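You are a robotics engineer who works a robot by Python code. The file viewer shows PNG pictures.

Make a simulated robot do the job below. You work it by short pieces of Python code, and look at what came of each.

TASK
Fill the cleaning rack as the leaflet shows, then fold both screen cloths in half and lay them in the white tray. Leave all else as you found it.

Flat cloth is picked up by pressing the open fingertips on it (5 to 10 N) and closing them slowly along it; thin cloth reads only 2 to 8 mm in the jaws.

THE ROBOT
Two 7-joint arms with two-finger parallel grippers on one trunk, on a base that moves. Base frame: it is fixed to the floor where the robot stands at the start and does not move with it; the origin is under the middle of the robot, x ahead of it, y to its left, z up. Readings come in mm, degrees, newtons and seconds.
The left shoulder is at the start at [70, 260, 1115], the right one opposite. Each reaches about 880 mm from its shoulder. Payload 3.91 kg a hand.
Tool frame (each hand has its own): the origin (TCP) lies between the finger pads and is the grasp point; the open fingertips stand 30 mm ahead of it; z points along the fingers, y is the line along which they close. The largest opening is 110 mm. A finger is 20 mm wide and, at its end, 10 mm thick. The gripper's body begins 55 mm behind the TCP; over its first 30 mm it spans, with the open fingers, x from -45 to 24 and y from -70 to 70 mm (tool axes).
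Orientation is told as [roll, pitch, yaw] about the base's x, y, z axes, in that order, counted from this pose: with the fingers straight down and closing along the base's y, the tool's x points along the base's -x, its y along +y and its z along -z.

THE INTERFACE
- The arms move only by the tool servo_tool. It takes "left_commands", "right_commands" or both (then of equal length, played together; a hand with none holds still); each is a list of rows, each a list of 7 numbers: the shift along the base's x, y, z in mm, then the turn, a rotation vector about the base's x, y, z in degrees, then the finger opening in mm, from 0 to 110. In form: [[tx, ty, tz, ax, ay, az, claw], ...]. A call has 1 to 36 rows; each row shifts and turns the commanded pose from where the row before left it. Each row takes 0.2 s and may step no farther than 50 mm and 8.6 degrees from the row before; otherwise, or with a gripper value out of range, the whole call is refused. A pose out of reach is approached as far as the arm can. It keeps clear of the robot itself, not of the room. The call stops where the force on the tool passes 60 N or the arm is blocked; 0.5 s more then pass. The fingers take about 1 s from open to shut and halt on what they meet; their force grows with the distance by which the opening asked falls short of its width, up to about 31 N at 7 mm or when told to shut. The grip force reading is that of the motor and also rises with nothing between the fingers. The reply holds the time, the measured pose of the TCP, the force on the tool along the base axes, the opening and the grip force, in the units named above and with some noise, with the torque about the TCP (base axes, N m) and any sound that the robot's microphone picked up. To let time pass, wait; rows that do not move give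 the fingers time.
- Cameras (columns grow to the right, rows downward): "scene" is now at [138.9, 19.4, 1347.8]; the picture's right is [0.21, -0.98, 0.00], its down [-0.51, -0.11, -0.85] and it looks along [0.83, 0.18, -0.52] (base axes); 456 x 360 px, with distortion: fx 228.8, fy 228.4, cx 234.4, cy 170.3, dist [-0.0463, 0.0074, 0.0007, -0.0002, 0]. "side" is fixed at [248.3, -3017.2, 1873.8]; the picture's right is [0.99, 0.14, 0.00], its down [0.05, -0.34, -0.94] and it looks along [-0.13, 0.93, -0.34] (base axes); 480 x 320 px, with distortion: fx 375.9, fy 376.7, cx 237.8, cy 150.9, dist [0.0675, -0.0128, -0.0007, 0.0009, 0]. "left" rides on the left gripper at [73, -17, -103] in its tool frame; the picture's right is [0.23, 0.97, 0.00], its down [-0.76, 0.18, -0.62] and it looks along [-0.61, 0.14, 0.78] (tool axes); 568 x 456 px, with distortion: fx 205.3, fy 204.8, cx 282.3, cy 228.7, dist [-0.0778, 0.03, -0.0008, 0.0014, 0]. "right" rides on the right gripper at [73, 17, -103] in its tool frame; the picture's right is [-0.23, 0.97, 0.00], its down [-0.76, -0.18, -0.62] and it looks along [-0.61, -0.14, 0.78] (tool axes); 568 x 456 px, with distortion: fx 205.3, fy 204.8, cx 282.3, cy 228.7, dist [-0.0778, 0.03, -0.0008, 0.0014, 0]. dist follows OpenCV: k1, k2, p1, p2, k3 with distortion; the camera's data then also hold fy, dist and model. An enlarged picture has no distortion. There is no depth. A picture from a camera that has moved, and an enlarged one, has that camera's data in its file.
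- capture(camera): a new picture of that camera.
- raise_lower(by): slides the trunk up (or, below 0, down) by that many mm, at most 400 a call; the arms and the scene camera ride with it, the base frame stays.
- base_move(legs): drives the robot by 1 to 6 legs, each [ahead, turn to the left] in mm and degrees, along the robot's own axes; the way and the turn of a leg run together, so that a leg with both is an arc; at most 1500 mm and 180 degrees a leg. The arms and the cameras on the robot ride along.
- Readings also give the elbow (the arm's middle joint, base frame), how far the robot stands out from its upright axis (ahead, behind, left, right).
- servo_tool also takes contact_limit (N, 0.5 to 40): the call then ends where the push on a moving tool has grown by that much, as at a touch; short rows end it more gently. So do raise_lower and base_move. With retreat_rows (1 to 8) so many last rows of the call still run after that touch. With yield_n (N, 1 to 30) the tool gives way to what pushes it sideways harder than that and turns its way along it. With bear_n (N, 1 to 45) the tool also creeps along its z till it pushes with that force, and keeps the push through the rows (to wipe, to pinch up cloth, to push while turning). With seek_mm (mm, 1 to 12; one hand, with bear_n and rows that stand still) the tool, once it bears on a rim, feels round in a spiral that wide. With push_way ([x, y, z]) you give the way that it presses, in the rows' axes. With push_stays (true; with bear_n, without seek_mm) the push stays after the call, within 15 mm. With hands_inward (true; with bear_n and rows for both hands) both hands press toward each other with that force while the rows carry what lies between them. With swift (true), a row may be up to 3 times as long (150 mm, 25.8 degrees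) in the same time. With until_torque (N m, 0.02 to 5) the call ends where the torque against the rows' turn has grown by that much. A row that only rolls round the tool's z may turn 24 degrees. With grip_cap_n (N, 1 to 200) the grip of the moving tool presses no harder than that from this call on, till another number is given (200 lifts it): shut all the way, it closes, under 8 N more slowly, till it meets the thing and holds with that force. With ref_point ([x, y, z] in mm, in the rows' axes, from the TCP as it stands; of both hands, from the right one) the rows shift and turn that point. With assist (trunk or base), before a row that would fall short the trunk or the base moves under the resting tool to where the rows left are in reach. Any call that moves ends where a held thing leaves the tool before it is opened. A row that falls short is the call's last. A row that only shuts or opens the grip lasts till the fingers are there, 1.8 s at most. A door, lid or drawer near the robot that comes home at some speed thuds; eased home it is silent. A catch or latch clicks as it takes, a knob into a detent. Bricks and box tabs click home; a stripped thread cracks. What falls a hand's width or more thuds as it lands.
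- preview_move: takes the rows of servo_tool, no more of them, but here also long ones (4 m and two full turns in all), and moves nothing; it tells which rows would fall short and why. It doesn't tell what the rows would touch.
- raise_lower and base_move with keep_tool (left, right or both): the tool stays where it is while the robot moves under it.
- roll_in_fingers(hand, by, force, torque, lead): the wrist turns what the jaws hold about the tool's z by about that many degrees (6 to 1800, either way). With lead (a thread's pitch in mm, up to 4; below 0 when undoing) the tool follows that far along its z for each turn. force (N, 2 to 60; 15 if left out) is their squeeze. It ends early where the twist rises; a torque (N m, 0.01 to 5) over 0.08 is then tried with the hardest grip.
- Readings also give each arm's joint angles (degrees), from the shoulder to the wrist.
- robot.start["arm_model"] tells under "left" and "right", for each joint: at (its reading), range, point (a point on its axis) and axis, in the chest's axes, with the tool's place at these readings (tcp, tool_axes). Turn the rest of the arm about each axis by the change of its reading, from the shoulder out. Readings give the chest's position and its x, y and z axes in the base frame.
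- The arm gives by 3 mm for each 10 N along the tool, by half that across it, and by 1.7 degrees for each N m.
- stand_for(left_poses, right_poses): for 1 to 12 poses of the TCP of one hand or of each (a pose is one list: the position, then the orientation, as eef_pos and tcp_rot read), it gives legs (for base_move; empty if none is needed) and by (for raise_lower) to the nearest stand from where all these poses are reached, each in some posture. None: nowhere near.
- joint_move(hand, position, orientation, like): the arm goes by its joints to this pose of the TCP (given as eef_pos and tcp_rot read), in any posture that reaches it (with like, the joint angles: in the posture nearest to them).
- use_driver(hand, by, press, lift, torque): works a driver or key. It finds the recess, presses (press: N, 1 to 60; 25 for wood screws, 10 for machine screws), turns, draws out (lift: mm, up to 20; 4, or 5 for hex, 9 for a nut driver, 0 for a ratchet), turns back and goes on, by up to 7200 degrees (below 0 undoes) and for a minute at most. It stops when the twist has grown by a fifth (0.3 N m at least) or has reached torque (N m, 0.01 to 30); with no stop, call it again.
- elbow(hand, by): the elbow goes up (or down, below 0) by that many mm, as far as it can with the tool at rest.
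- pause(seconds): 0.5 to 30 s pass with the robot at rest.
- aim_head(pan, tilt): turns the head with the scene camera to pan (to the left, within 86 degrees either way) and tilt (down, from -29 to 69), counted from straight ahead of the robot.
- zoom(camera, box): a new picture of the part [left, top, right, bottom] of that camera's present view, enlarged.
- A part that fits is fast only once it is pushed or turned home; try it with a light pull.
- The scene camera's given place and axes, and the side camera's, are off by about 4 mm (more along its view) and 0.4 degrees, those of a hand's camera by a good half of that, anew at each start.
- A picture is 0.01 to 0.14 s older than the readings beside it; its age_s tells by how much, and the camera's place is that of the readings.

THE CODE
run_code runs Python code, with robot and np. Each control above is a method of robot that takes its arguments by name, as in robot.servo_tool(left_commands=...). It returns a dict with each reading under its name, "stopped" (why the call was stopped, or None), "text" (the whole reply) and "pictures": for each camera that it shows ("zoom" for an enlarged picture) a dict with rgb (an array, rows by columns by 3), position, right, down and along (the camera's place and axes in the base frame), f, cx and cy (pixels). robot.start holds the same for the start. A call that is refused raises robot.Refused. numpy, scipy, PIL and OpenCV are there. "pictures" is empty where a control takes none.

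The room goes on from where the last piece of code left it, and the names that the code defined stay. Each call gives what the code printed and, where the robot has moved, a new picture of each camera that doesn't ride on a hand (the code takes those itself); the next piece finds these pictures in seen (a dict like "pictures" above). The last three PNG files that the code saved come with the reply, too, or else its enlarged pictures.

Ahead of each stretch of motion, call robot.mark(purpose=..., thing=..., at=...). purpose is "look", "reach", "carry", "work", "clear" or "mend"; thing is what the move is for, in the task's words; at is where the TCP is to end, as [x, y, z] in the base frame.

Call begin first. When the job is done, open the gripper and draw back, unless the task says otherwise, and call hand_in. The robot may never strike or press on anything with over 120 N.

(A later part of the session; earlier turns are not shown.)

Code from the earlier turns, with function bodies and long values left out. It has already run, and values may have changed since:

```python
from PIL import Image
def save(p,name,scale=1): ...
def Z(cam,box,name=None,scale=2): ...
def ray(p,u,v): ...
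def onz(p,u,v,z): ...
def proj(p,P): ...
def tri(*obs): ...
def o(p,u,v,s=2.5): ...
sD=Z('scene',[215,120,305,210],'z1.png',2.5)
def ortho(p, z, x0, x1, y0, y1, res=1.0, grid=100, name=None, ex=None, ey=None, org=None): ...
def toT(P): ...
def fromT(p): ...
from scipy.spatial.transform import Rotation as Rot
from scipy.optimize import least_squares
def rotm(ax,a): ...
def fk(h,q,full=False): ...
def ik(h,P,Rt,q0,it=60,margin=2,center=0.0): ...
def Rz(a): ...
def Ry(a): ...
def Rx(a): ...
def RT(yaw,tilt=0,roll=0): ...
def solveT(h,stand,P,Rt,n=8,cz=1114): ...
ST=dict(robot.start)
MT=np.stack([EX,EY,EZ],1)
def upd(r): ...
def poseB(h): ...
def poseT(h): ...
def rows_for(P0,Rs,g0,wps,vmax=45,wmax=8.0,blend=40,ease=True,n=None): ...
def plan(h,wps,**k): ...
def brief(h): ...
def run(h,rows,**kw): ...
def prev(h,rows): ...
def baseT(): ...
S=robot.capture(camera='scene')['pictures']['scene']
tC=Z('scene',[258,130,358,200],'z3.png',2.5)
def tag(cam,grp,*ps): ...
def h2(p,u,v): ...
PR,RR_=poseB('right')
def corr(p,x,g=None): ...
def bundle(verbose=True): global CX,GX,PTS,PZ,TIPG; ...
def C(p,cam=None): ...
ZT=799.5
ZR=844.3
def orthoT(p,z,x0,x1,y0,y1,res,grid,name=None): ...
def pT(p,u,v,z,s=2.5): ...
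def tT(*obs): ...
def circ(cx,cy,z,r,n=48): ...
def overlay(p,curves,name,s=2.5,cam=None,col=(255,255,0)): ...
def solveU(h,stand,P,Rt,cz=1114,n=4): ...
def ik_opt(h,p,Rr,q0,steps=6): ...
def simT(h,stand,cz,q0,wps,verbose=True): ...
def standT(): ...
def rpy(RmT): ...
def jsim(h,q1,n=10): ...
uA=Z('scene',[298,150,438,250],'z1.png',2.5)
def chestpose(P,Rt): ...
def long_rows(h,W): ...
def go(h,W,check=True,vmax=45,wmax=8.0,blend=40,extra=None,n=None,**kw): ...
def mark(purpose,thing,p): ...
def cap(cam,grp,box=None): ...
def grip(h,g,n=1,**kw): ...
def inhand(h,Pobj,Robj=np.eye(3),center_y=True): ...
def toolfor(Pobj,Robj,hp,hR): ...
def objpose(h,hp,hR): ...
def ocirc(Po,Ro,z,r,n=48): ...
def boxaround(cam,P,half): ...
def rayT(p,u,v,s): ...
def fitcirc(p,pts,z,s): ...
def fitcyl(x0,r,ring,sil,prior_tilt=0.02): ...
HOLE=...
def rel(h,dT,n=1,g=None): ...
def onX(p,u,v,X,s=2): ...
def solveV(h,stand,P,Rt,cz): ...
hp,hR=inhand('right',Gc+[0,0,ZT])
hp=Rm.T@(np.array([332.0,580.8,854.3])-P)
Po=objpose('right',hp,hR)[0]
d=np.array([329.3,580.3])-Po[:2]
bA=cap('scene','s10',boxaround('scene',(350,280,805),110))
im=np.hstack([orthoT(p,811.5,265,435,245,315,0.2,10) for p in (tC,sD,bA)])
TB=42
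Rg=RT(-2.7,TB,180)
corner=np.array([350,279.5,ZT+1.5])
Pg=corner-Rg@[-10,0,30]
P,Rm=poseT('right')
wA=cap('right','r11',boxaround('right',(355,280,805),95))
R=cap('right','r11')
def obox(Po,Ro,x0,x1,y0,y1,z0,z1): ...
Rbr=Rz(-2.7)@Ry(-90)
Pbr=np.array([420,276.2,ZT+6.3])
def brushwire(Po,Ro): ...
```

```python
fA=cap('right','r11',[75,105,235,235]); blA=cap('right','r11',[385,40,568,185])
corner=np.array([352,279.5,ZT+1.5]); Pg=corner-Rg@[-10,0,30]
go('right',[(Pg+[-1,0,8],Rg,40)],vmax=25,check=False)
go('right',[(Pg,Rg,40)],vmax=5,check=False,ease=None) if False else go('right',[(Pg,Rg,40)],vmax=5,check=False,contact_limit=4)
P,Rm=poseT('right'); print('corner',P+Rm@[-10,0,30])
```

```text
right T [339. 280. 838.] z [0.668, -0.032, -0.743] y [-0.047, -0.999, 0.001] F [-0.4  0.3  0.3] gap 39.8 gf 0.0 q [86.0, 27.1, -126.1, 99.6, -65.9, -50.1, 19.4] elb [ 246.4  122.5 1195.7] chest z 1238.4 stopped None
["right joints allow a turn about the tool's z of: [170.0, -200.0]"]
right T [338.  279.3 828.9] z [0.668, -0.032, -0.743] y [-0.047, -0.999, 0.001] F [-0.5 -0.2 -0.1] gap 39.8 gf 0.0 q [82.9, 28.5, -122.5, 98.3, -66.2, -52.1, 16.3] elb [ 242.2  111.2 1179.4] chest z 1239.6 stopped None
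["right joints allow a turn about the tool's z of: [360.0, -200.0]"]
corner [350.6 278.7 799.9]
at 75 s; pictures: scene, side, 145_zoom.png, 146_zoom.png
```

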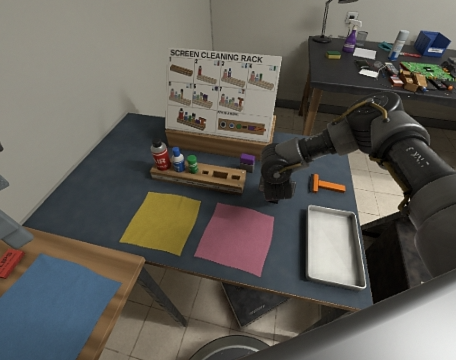

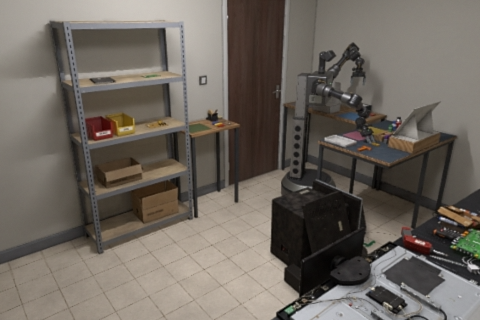

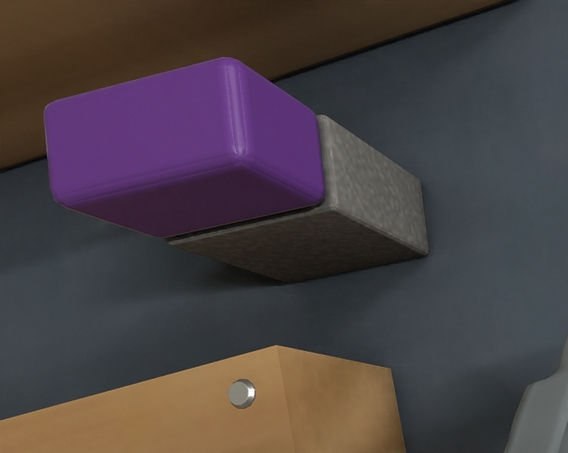

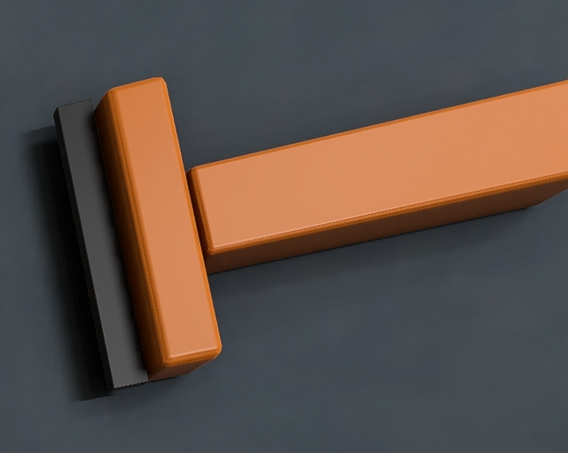

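```python
grip('right',10)
Pbr=np.array([420.3,276.2,ZT+6.3]); hp,hR=inhand('right',Pbr,Rbr); print(hp,np.round(hR,3).tolist()); hp[1]=0
# upright: object z up; its y along the rack
Rob=np.eye(3) if (np.eye(3)@hR.T)[0,2]>0 else Rz(180)
Pp,Rp=toolfor((*HOLE['brush'],ZR+8),Rob,hp,hR); print(Pp,np.round(Rp,2).tolist())
P,Rm=poseT('right')
W=[(P+[-2,0,45],Rm),((322,310,925),RT(-2,44,135)),((315,390,955),RT(-1,46,70)),(Pp+[0,-35,15],RT(0,48,8)),(Pp,Rp)]
rows,_,_=plan('right',W,vmax=38,wmax=7.5); prev('right',rows)
wB=cap('right','r12',boxaround('right',(365,280,805),75)); overlay(wB,brushwire(*objpose('right',hp,hR)),'z1.png',2);
```

```text
right T [338.1 279.6 828.9] z [0.668, -0.032, -0.743] y [-0.047, -0.999, 0.001] F [-0.3  0.3  0.9] gap 18.9 gf 28.2 q [82.9, 28.5, -122.5, 98.3, -66.1, -52.1, 16.3] elb [ 242.2  111.2 1179.4] chest z 1239.6 stopped None
["right joints allow a turn about the tool's z of: [360.0, -200.0]"]
[45.7 -0.5 72.2] [[0.669, 0.001, -0.743], [0.001, -1.0, -0.001], [-0.743, -0.001, -0.669]]
[306.3 537.  934.5] [[-0.67, -0.0, 0.74], [-0.0, 1.0, 0.0], [-0.74, -0.0, -0.67]]
preview 27 rows: every row is in reach
at 75 s; pictures: scene, side, z1.png
```

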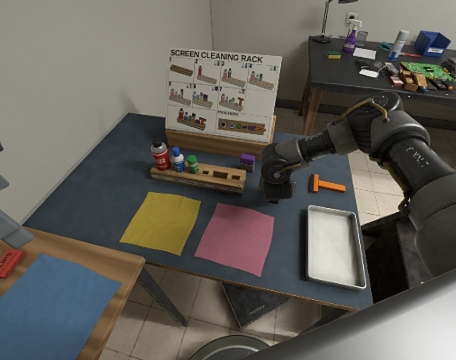

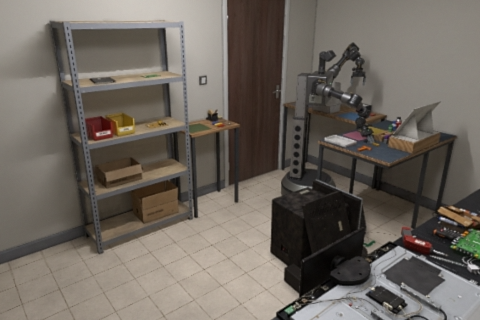

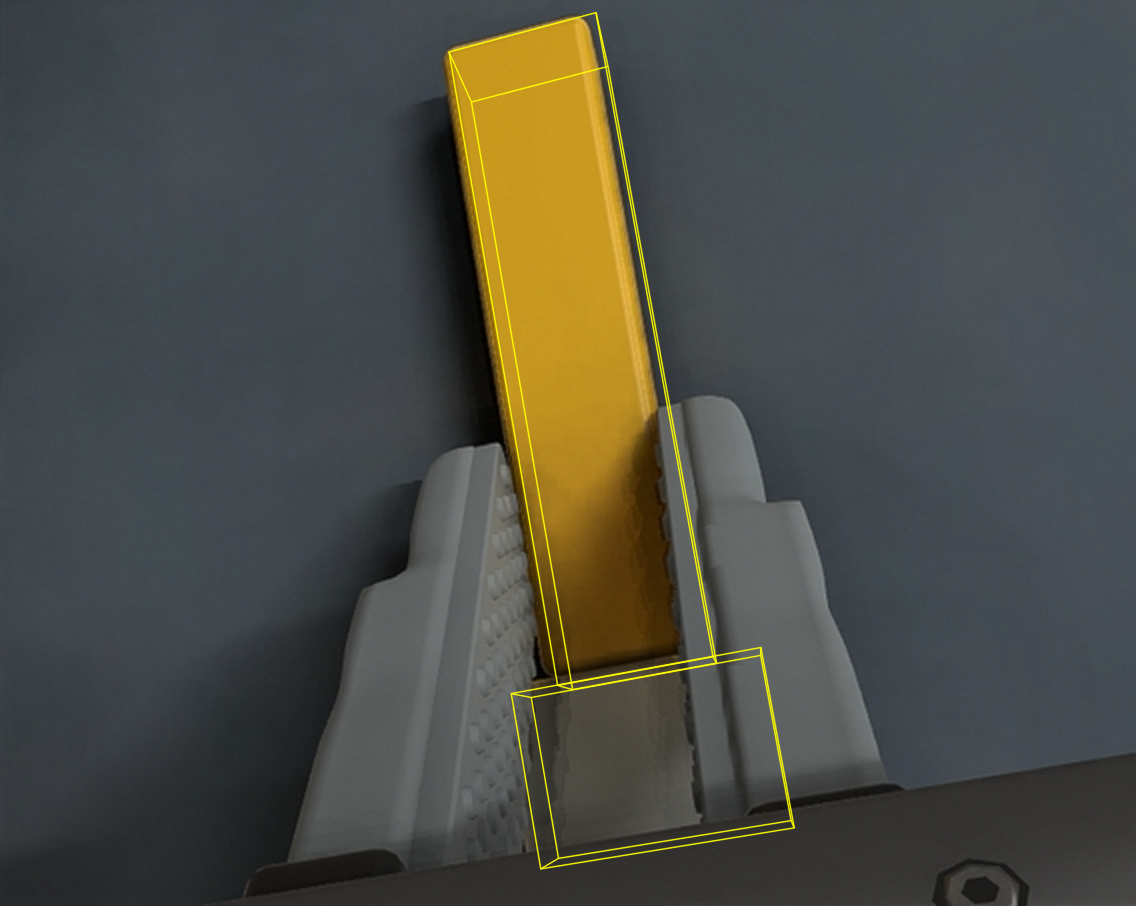

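```python
mark('carry','brush',Pp-[0,0,40])
run('right',rows)
Po,Ro=objpose('right',hp,hR); print(Po,np.round(Ro,3).tolist())
vA=cap('right','r13',boxaround('right',(*HOLE['brush'],ZR+20),55)); vB=cap('scene','s13',boxaround('scene',(*HOLE['brush'],ZR+30),100))
def hrect(k,a,b): return obox((*HOLE[k],ZR),np.eye(3),-a,a,-b,b,0,0)[:1]
cur=brushwire(Po,Ro)+hrect('brush',9.4,12.5)
overlay(vA,cur,'z1.png',2); overlay(vB,cur,'z2.png',2.5); save(vA,'z3.png',2)
```

```text
right T [308.3 537.3 934.3] z [0.742, -0.0, -0.67] y [0.003, 1.0, 0.002] F [ 0.2  0.9 -1.1] gap 18.9 gf 27.8 q [96.1, -13.0, -132.3, 67.8, -70.6, -22.8, -154.0] elb [ 133.5  355.6 1259.6] chest z 1240.2 stopped None
["right joints allow a turn about the tool's z of: [340.0, -20.0]"]
[331.2 537.5 852. ] [[-1.0, -0.004, 0.002], [0.004, -1.0, -0.003], [0.002, -0.003, 1.0]]
at 81 s; pictures: scene, side, z1.png, z2.png, z3.png
```

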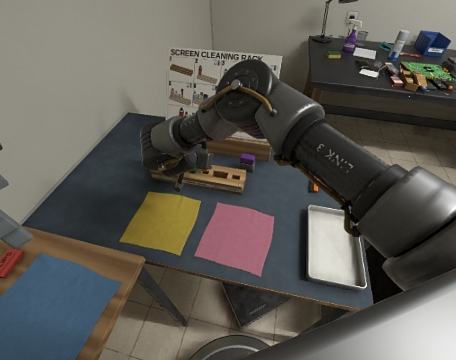

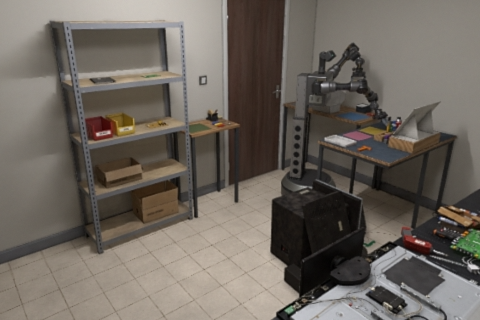

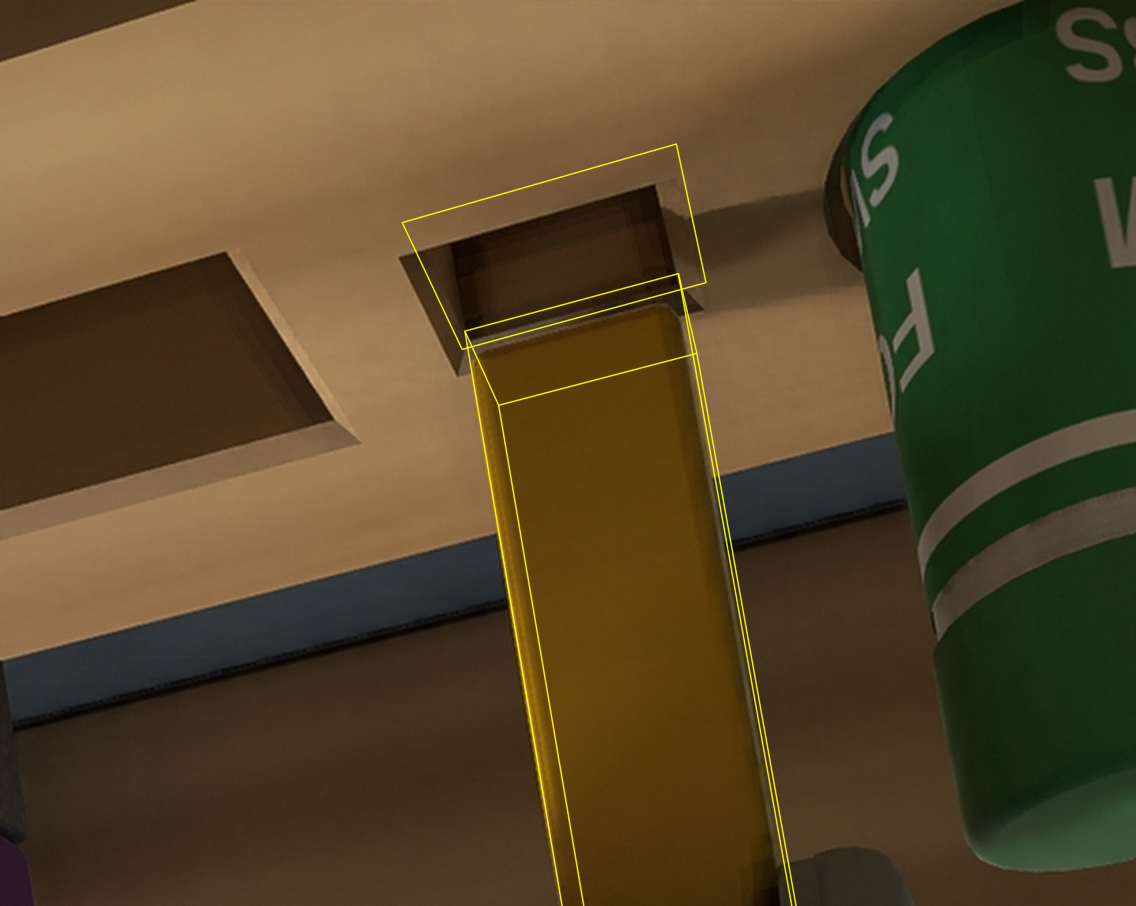

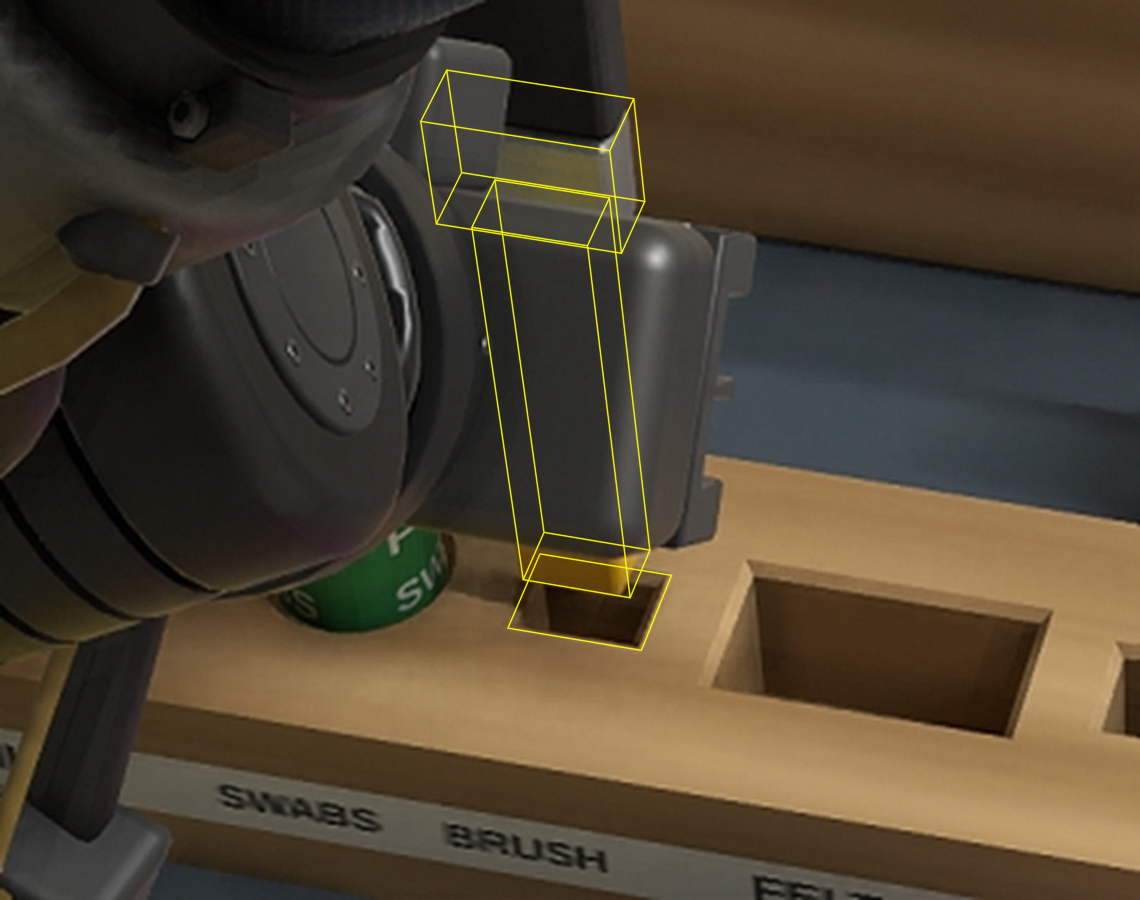

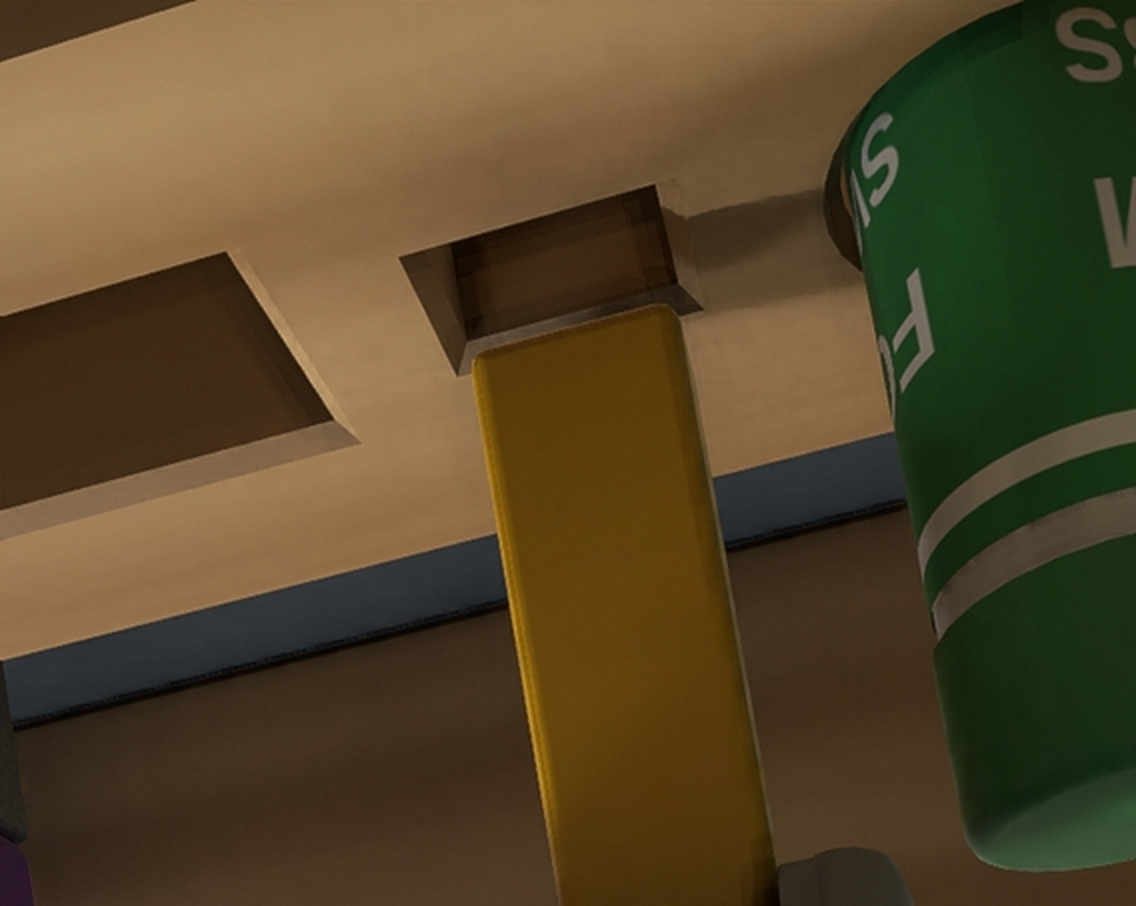

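```python
def camintool(p,h):
    P,Rm=poseB(h); return Rm.T@(p['position']-P), np.round(Rm.T@p['along'],4).tolist()
print(camintool(vA,'right'),vA['age_s'])
r=robot.capture(camera='right'); print(r.keys(), r['text'])
for i in range(3):
    v=cap('right','r13b',boxaround('right',(*HOLE['brush'],ZR+20),55)); print(camintool(v,'right'),v['age_s'],toT(v['position']))
overlay(v,cur,'z1.png',2)
print([pT(v,*q,ZR,2)[:2] for q in [(399,258),(678,180),(704,310),(457,377)]])
```

```text
(array([  72.1,   17.2, -102.3]), [-0.6075, -0.1439, 0.7812]) 0.105
dict_keys(['stopped', 'text', 'taken', 'pictures']) taken
(array([  72.1,   17.2, -102.3]), [-0.6075, -0.1439, 0.7812]) 0.105 [184.  554.9 949.4]
(array([  72.1,   17.2, -102.3]), [-0.6075, -0.1439, 0.7812]) 0.105 [184.  554.9 949.4]
(array([  72.1,   17.2, -102.3]), [-0.6075, -0.1439, 0.7812]) 0.105 [184.  554.9 949.4]
[array([324.2, 522.8]), array([324.3, 549. ]), array([342.9, 548.8]), array([342.9, 522.8])]
at 81 s; pictures: z1.png
```

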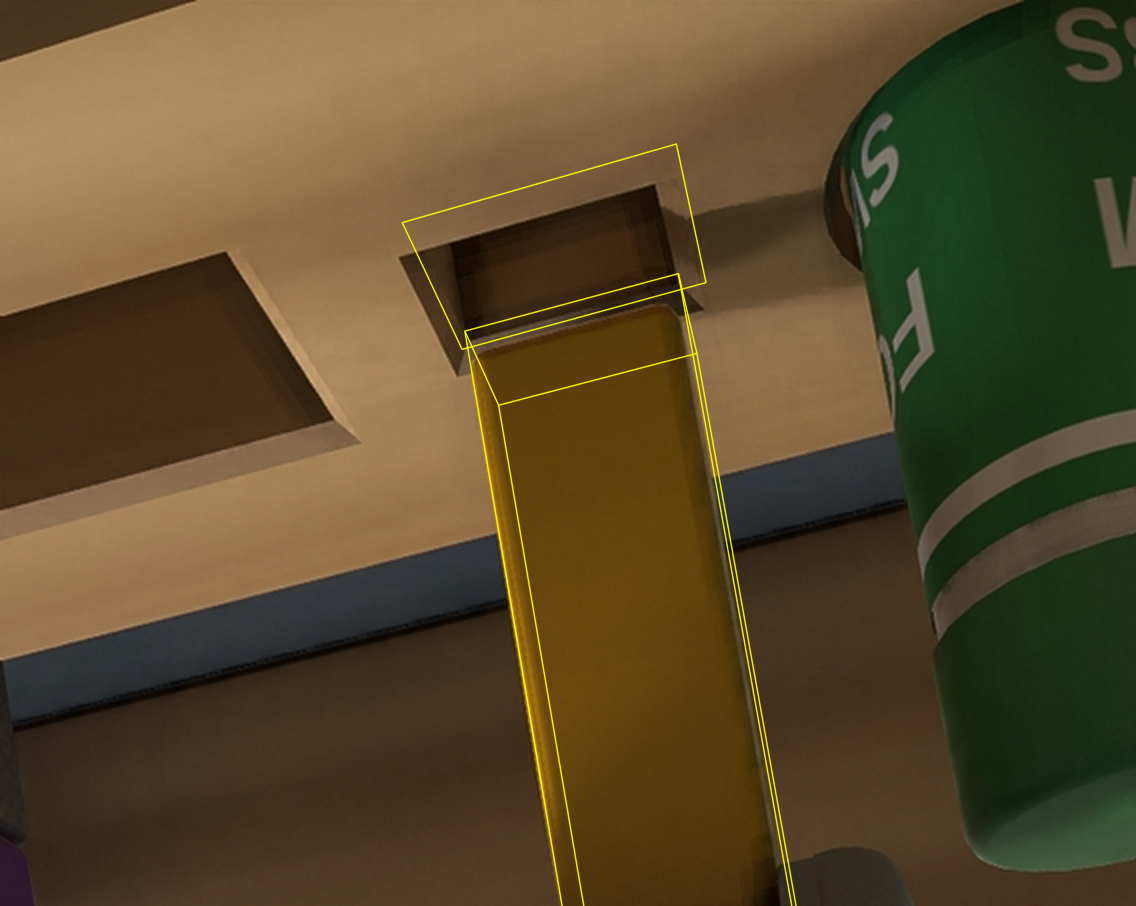

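```python
def nrm(p,u,v,s=2): return np.array([((u+0.5)/s-0.5-p['cx'])/p['f'],((v+0.5)/s-0.5-p['cy'])/p['f']])
print(np.round([nrm(wB,443,52),nrm(wB,588,15),nrm(wB,660,407)],4).tolist())
print(np.round([nrm(vA,472,356),nrm(vA,678,301),nrm(vA,779,866)],4).tolist())
print(wB['f'],vA['f'],wB['cx'],wB['cy'],vA['cx'],vA['cy'])
fullR=cap('right','r13'); save(fullR,'r.png',2)
vS=cap('scene','s13',boxaround('scene',(329,525,850),60)); save(vS,'z1.png',2.5)
vW=cap('right','r13',[130,20,470,250]); save(vW,'z2.png',2)
```

```text
[[-0.1231, -0.5564], [0.0038, -0.5888], [0.0668, -0.2458]]
[[-0.1231, -0.5551], [0.0026, -0.5886], [0.0643, -0.2437]]
571.4 819.1 291.6 343.7 336.6 632.4
at 81 s; pictures: r.png, z1.png, z2.png
```

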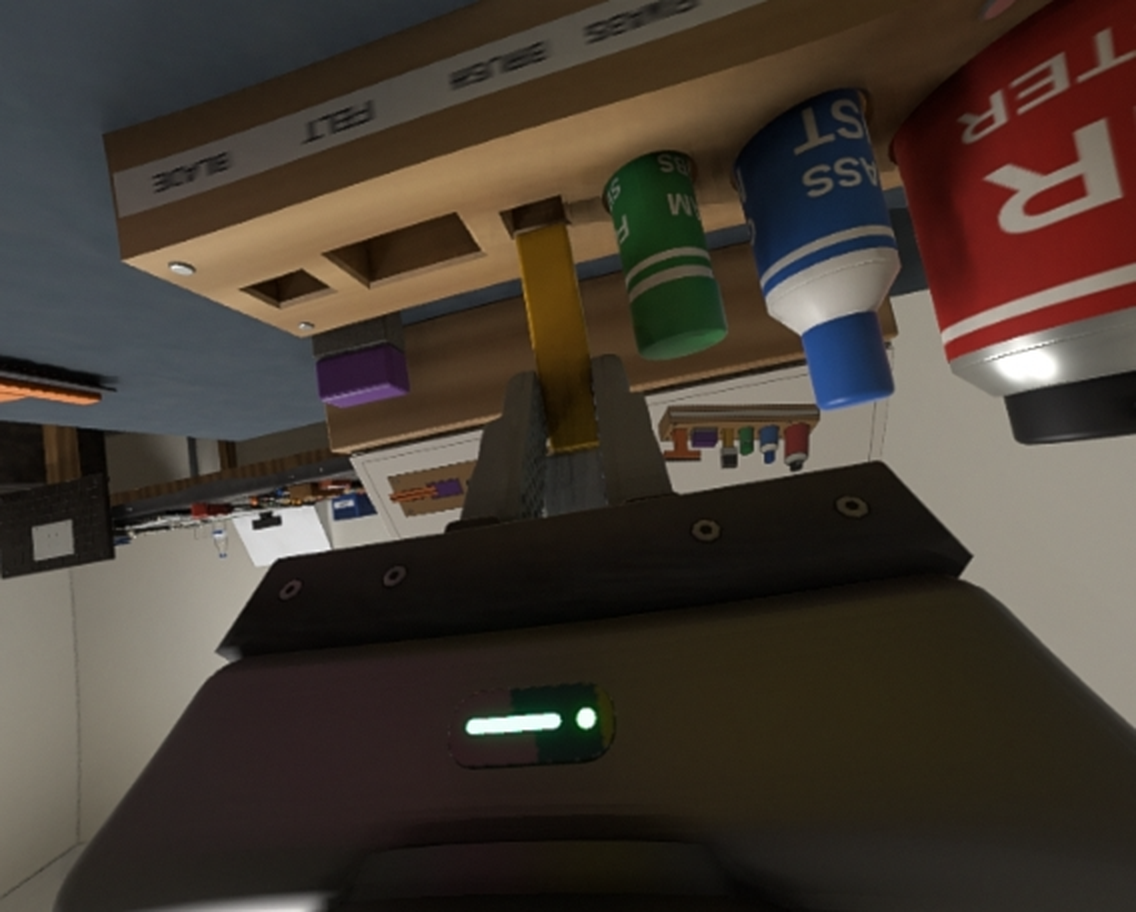

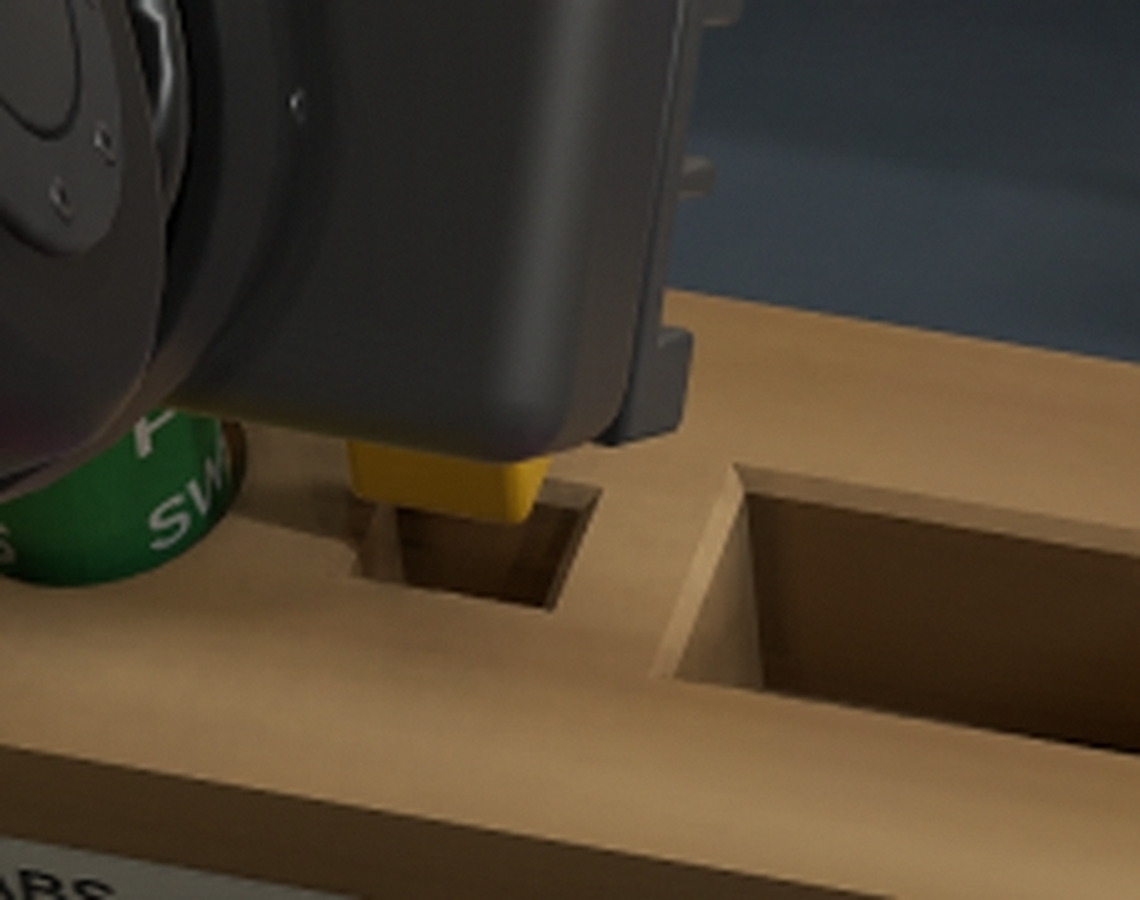

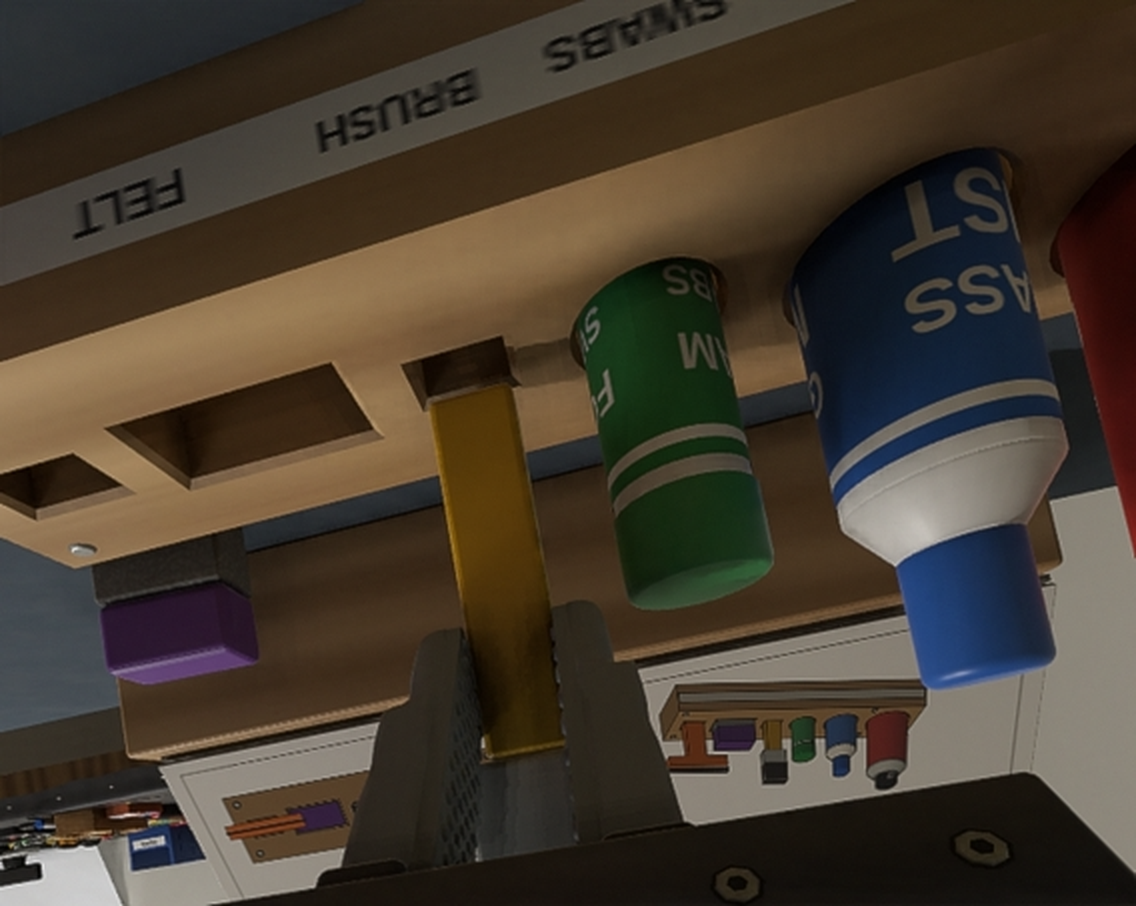

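```python
def pnp(obs,grp,sp=3,sa=0.4):
    GX.pop(grp,None)
    def f(g):
        r=[]
        for (p,u,v),Pt in obs: r+=list((proj(corr(p,CX[p['cam']],g),fromT(Pt))[0]-[u,v])/0.7)
        return np.r_[r,g[:3]/sp,g[3:]/sa]
    so=least_squares(f,np.zeros(6)); GX[grp]=so.x; print(grp,'shift T',MT.T@so.x[:3],'rot T',np.round(MT.T@so.x[3:],2).tolist(),'res',so.fun[:-6].round(1))
RK={n:toT(PTS[n]) for n in ('rTFR','rBFR','rTBR','rTFL','rTBL','s1','s2','s3','s4')}
def hc(k,a,b,sx,sy): return np.array([HOLE[k][0]+sx*a,HOLE[k][1]+sy*b,ZR])
pnp([(h2(vA,399,258),hc('brush',9.4,12.6,-1,-1)),(h2(vA,704,310),hc('brush',9.4,12.6,1,1)),(h2(vA,457,377),hc('brush',9.4,12.6,1,-1)),(h2(vA,361,442),hc('felt',15.7,28.7,1,1)),
     (h2(vW,106,428),hc('felt',15.7,28.7,-1,-1)),(h2(vW,189,489),hc('felt',15.7,28.7,1,-1)),(h2(vW,83,550),RK['s2']),(h2(fullR,122,261),RK['rTFR']),(h2(fullR,103,134),RK['rBFR']),(h2(fullR,182,269),RK['s1'])],'r13')
print('hole in scene',[pT(vS,*q,ZR)[:2] for q in [(601,488),(553,610),(735,463),(649,677)]])
print('tip corners',tT(h2(vA,470,354),o(vS,517,524)),tT(h2(vA,680,300),o(vS,354,498)))
```

```text
r13 shift T [-2.5  1.3 -2.4] rot T [-0.16, -0.32, -0.04] res [ 1.5 -1.4 -0.6  0.9  2.4 -0.4 -3.   0.7 -2.6  0.1  0.1  1.   0.  -0.8
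  1.2 -0.2 -0.   1.4  0.7 -0.5]
hole in scene [array([339. , 524.9]), array([320.7, 524.8]), array([345.7, 511.7]), array([313.6, 512. ])]
tip corners (array([323.8, 528.8, 852.9]), [0.6, 0.6]) (array([325.7, 548. , 851.3]), [0.0, 0.0])
at 81 s; pictures: none, as the robot has not moved
```

```python
P,Rm=poseT('right'); hp=Rm.T@(np.array([331.0,538.1,852.0])-P)
run('right',rel('right',(-1.4,-0.9,-5),1)+rel('right',(0,0,-39),9),contact_limit=4)
print(objpose('right',hp,hR)[0])
vA=cap('right','r14',[180,40,420,240]); save(vA,'z1.png',2)
```

```text
right T [306.5 536.5 893.7] z [0.743, -0.002, -0.669] y [0.004, 1.0, 0.002] F [ 0.2  0.6 -0.1] gap 18.9 gf 27.8 q [90.1, -13.0, -131.5, 63.1, -69.6, -27.2, -156.6] elb [ 136.2  355.6 1218.7] chest z 1237.5 stopped stopped in row 10 (right hand): the force on the tool changed by as much as was asked; the commanded pose now lies on the row's line, as far along as the tool got
["right joints allow a turn about the tool's z of: [360.0, -20.0]", "stopped in row 10 (right hand): the force on the tool changed by as much as was asked; the commanded pose now lies on the row's line, as far along as the tool got"]
[329.4 537.2 811.4]
at 84 s; pictures: scene, side, z1.png
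```

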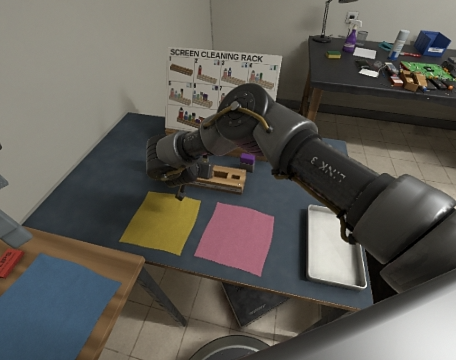

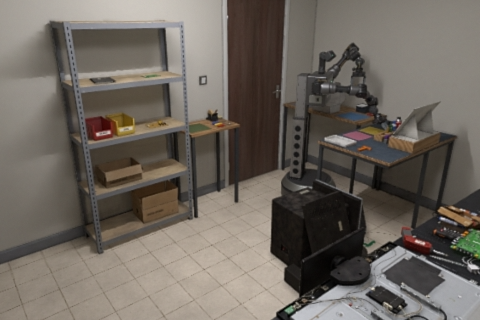

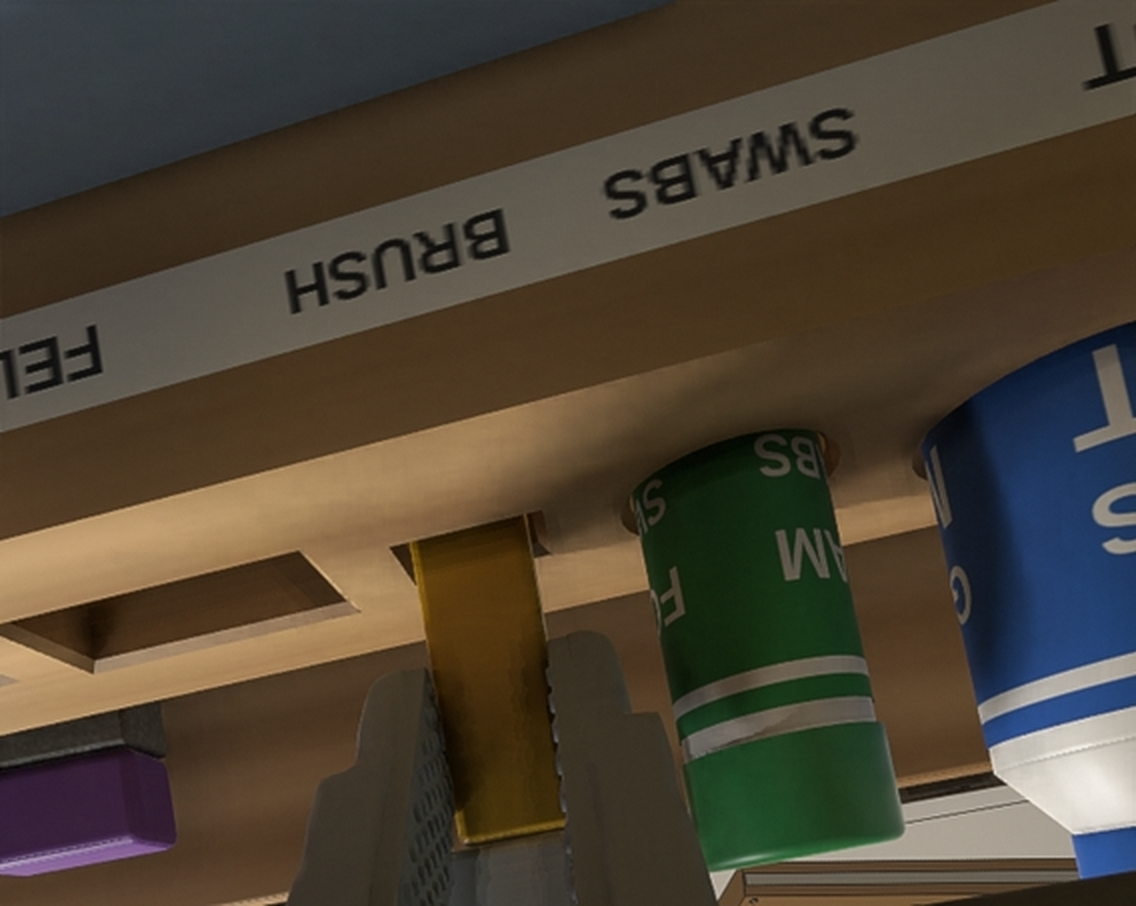

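```python
PT_,RT_=toT(PR),MT.T@RR_
cur=obox(PT_,RT_,-45,24,-70,70,-85,-55)+obox(PT_,RT_,-45,30,-70,70,-120,-85)
overlay(S,cur,'z1.png',2.5)
st,cz=standT()
for t in (8,12,16,20):
    for k,(P,Rt) in dict(g=((415,393,872),RT(86,t,180)),up=((400,400,945),RT(86,t,180)),p=((329,478,884),RT(90,t,180)),pu=((329,478,940),RT(90,t,180))).items():
        b=solveV('right',st,P,Rt,cz); print(t,k,None if b is None else (round(b[0]),b[1].round()))
Fc=np.array([415.3,398.3,ZT]); RF=Rz(-3.8)
def feltwire(Po,Ro): return obox(Po,Ro,-12.5,12.5,-25.5,25.5,0,43.5)+obox(Po,Ro,-12.5,12.5,-25.5,25.5,43.5,70)
overlay(fA,feltwire(Fc,RF),'z2.png',2); overlay(uA,feltwire(Fc,RF),'z3.png',2.5);
```

```text
8 g (24, array([  88.,   13., -123.,   40.,  -57.,   26., -110.]))
8 up (22, array([  97.,   16., -121.,   53.,  -62.,   24., -104.]))
8 p (26, array([  90.,    8., -118.,   55.,  -58.,   17.,  -98.]))
8 pu (24, array([  97.,    9., -119.,   60.,  -60.,   21.,  -95.]))
12 g (28, array([  88.,   17., -119.,   46.,  -54.,   23., -109.]))
12 up (25, array([  96.,   20., -117.,   58.,  -59.,   21., -104.]))
12 p (29, array([  90.,   12., -115.,   59.,  -55.,   14.,  -98.]))
12 pu (26, array([  96.,   13., -116.,   64.,  -58.,   17.,  -95.]))
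16 g (31, array([  87.,   21., -116.,   50.,  -51.,   21., -109.]))
16 up (27, array([  95.,   24., -114.,   61.,  -57.,   19., -103.]))
16 p (32, array([  89.,   15., -113.,   63.,  -52.,   12.,  -98.]))
16 pu (28, array([  95.,   16., -112.,   68.,  -56.,   14.,  -95.]))
20 g (33, array([  87.,   24., -114.,   54.,  -48.,   19., -108.]))
20 up (30, array([  94.,   27., -112.,   65.,  -54.,   17., -103.]))
20 p (35, array([  88.,   18., -111.,   67.,  -49.,   10.,  -98.]))
20 pu (31, array([  94.,   20., -110.,   71.,  -53.,   12.,  -95.]))
at 84 s; pictures: z1.png, z2.png, z3.png
```

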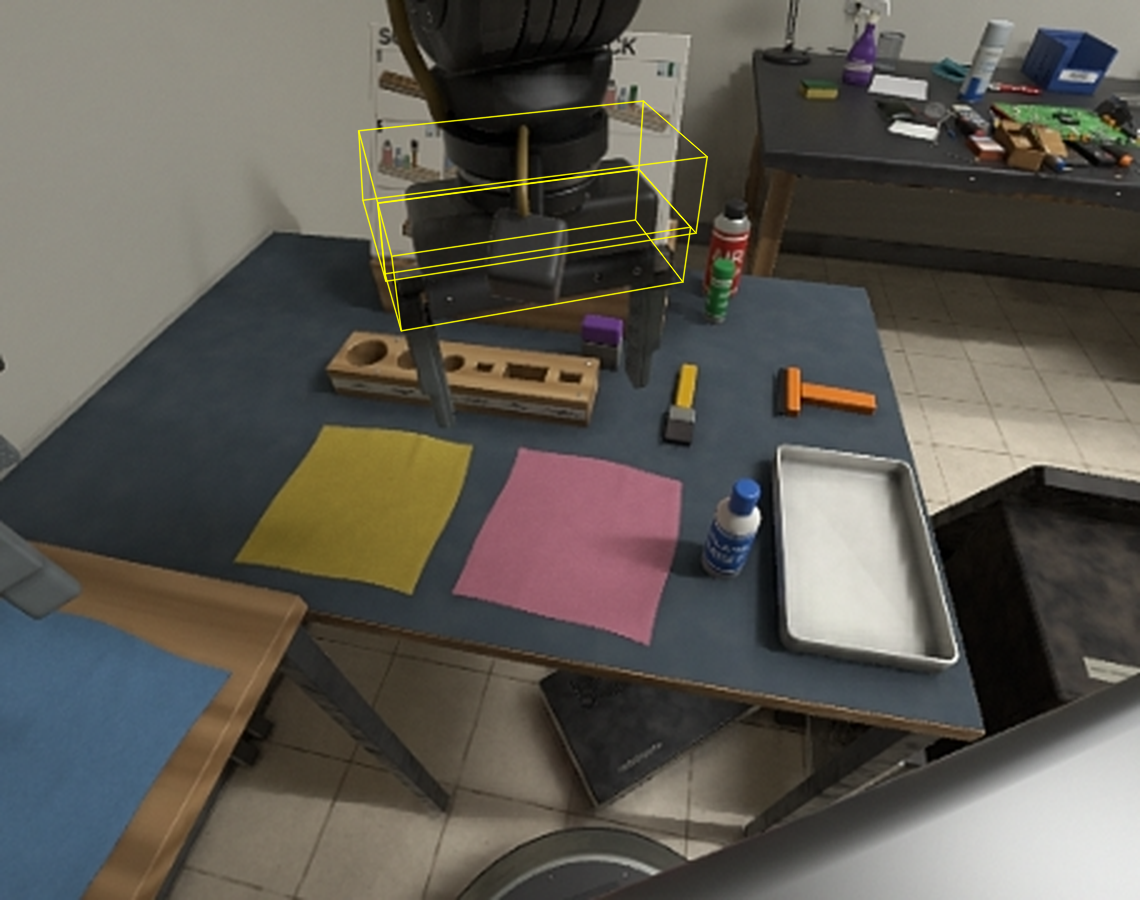

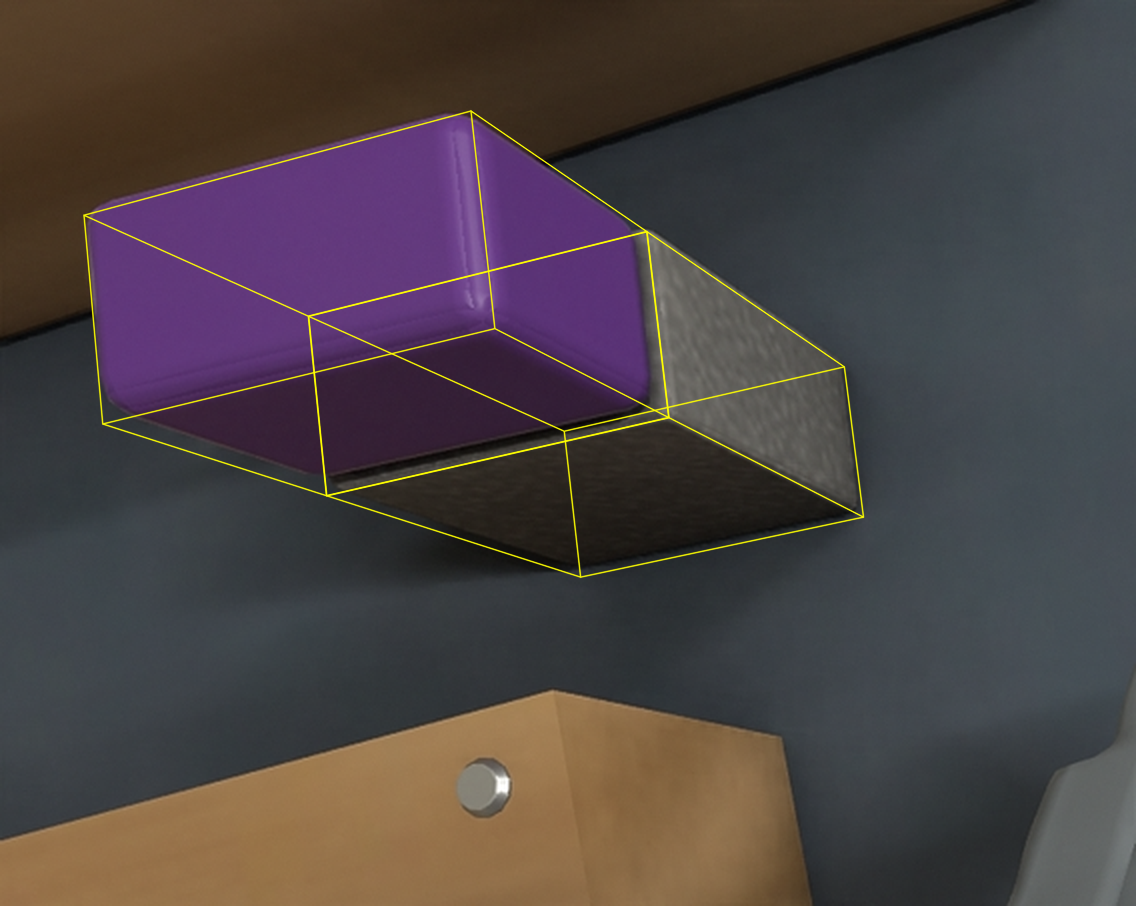

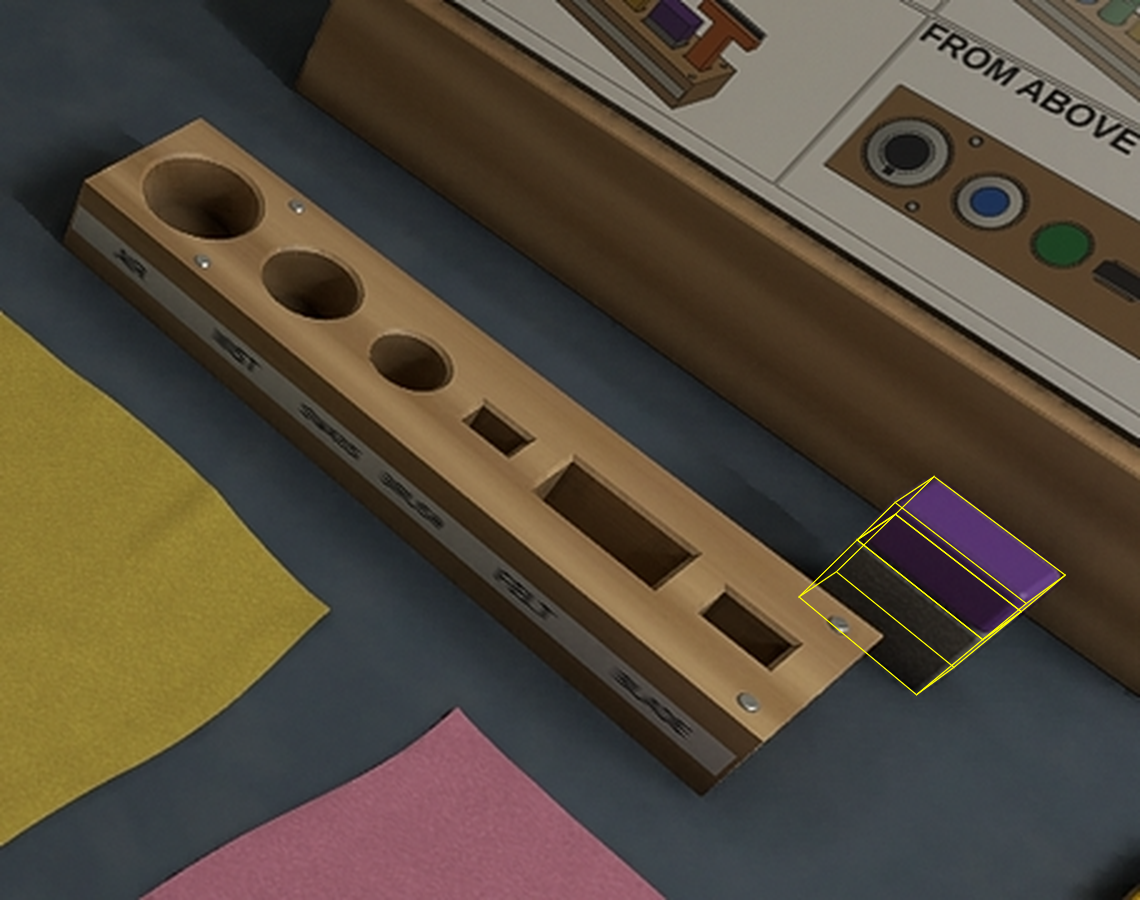

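```python
mark('clear','brush',(261,536,922))
grip('right',28)
Fc=np.array([415.7,398.3,ZT]); RF=Rz(-3.6); Rg=RF@RT(90,12,180); Pg=Fc+[0,0,56]-16*Rg[:,2]; print(Pg)
P,Rm=poseT('right')
mark('reach','felt block',Pg)
mid=lambda A,B,t: Rot.from_rotvec(Rot.from_matrix(B@A.T).as_rotvec()*t).as_matrix()@A
go('right',[(P+[-48,0,30],None,28),((275,465,952),mid(Rm,Rg,0.45),40),((385,400,935),mid(Rm,Rg,0.93),48),(Pg+[0,-4,40],Rg,48)],blend=30)
wA=cap('right','r15',boxaround('right',(415,398,840),75)); overlay(wA,feltwire(Fc,RF),'z1.png',2)
vB=cap('scene','s15',boxaround('scene',(350,520,880),230)); save(vB,'z2.png',2.5)
```

```text
right T [306.2 535.8 892.9] z [0.743, -0.002, -0.669] y [0.004, 1.0, 0.002] F [0.3 0.1 0.9] gap 27.6 gf 0.1 q [90.2, -12.8, -131.5, 63.4, -69.6, -27.3, -156.5] elb [ 136.2  355.6 1218.7] chest z 1237.6 stopped None
["right joints allow a turn about the tool's z of: [360.0, -20.0]"]
[415.5 395.  871.2]
preview 16 rows: every row is in reach
right T [414.6 390.6 911.1] z [0.008, 0.211, -0.977] y [0.998, -0.055, -0.003] F [ 0.1  0.1 -0.7] gap 47.9 gf 0.1 q [90.6, 19.4, -112.6, 48.6, -61.5, 20.3, -112.5] elb [ 240.6  175.4 1226.3] chest z 1235.4 stopped None
["right joints allow a turn about the tool's z of: [310.0, -80.0]"]
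at 89 s; pictures: scene, side, z1.png, z2.png
```

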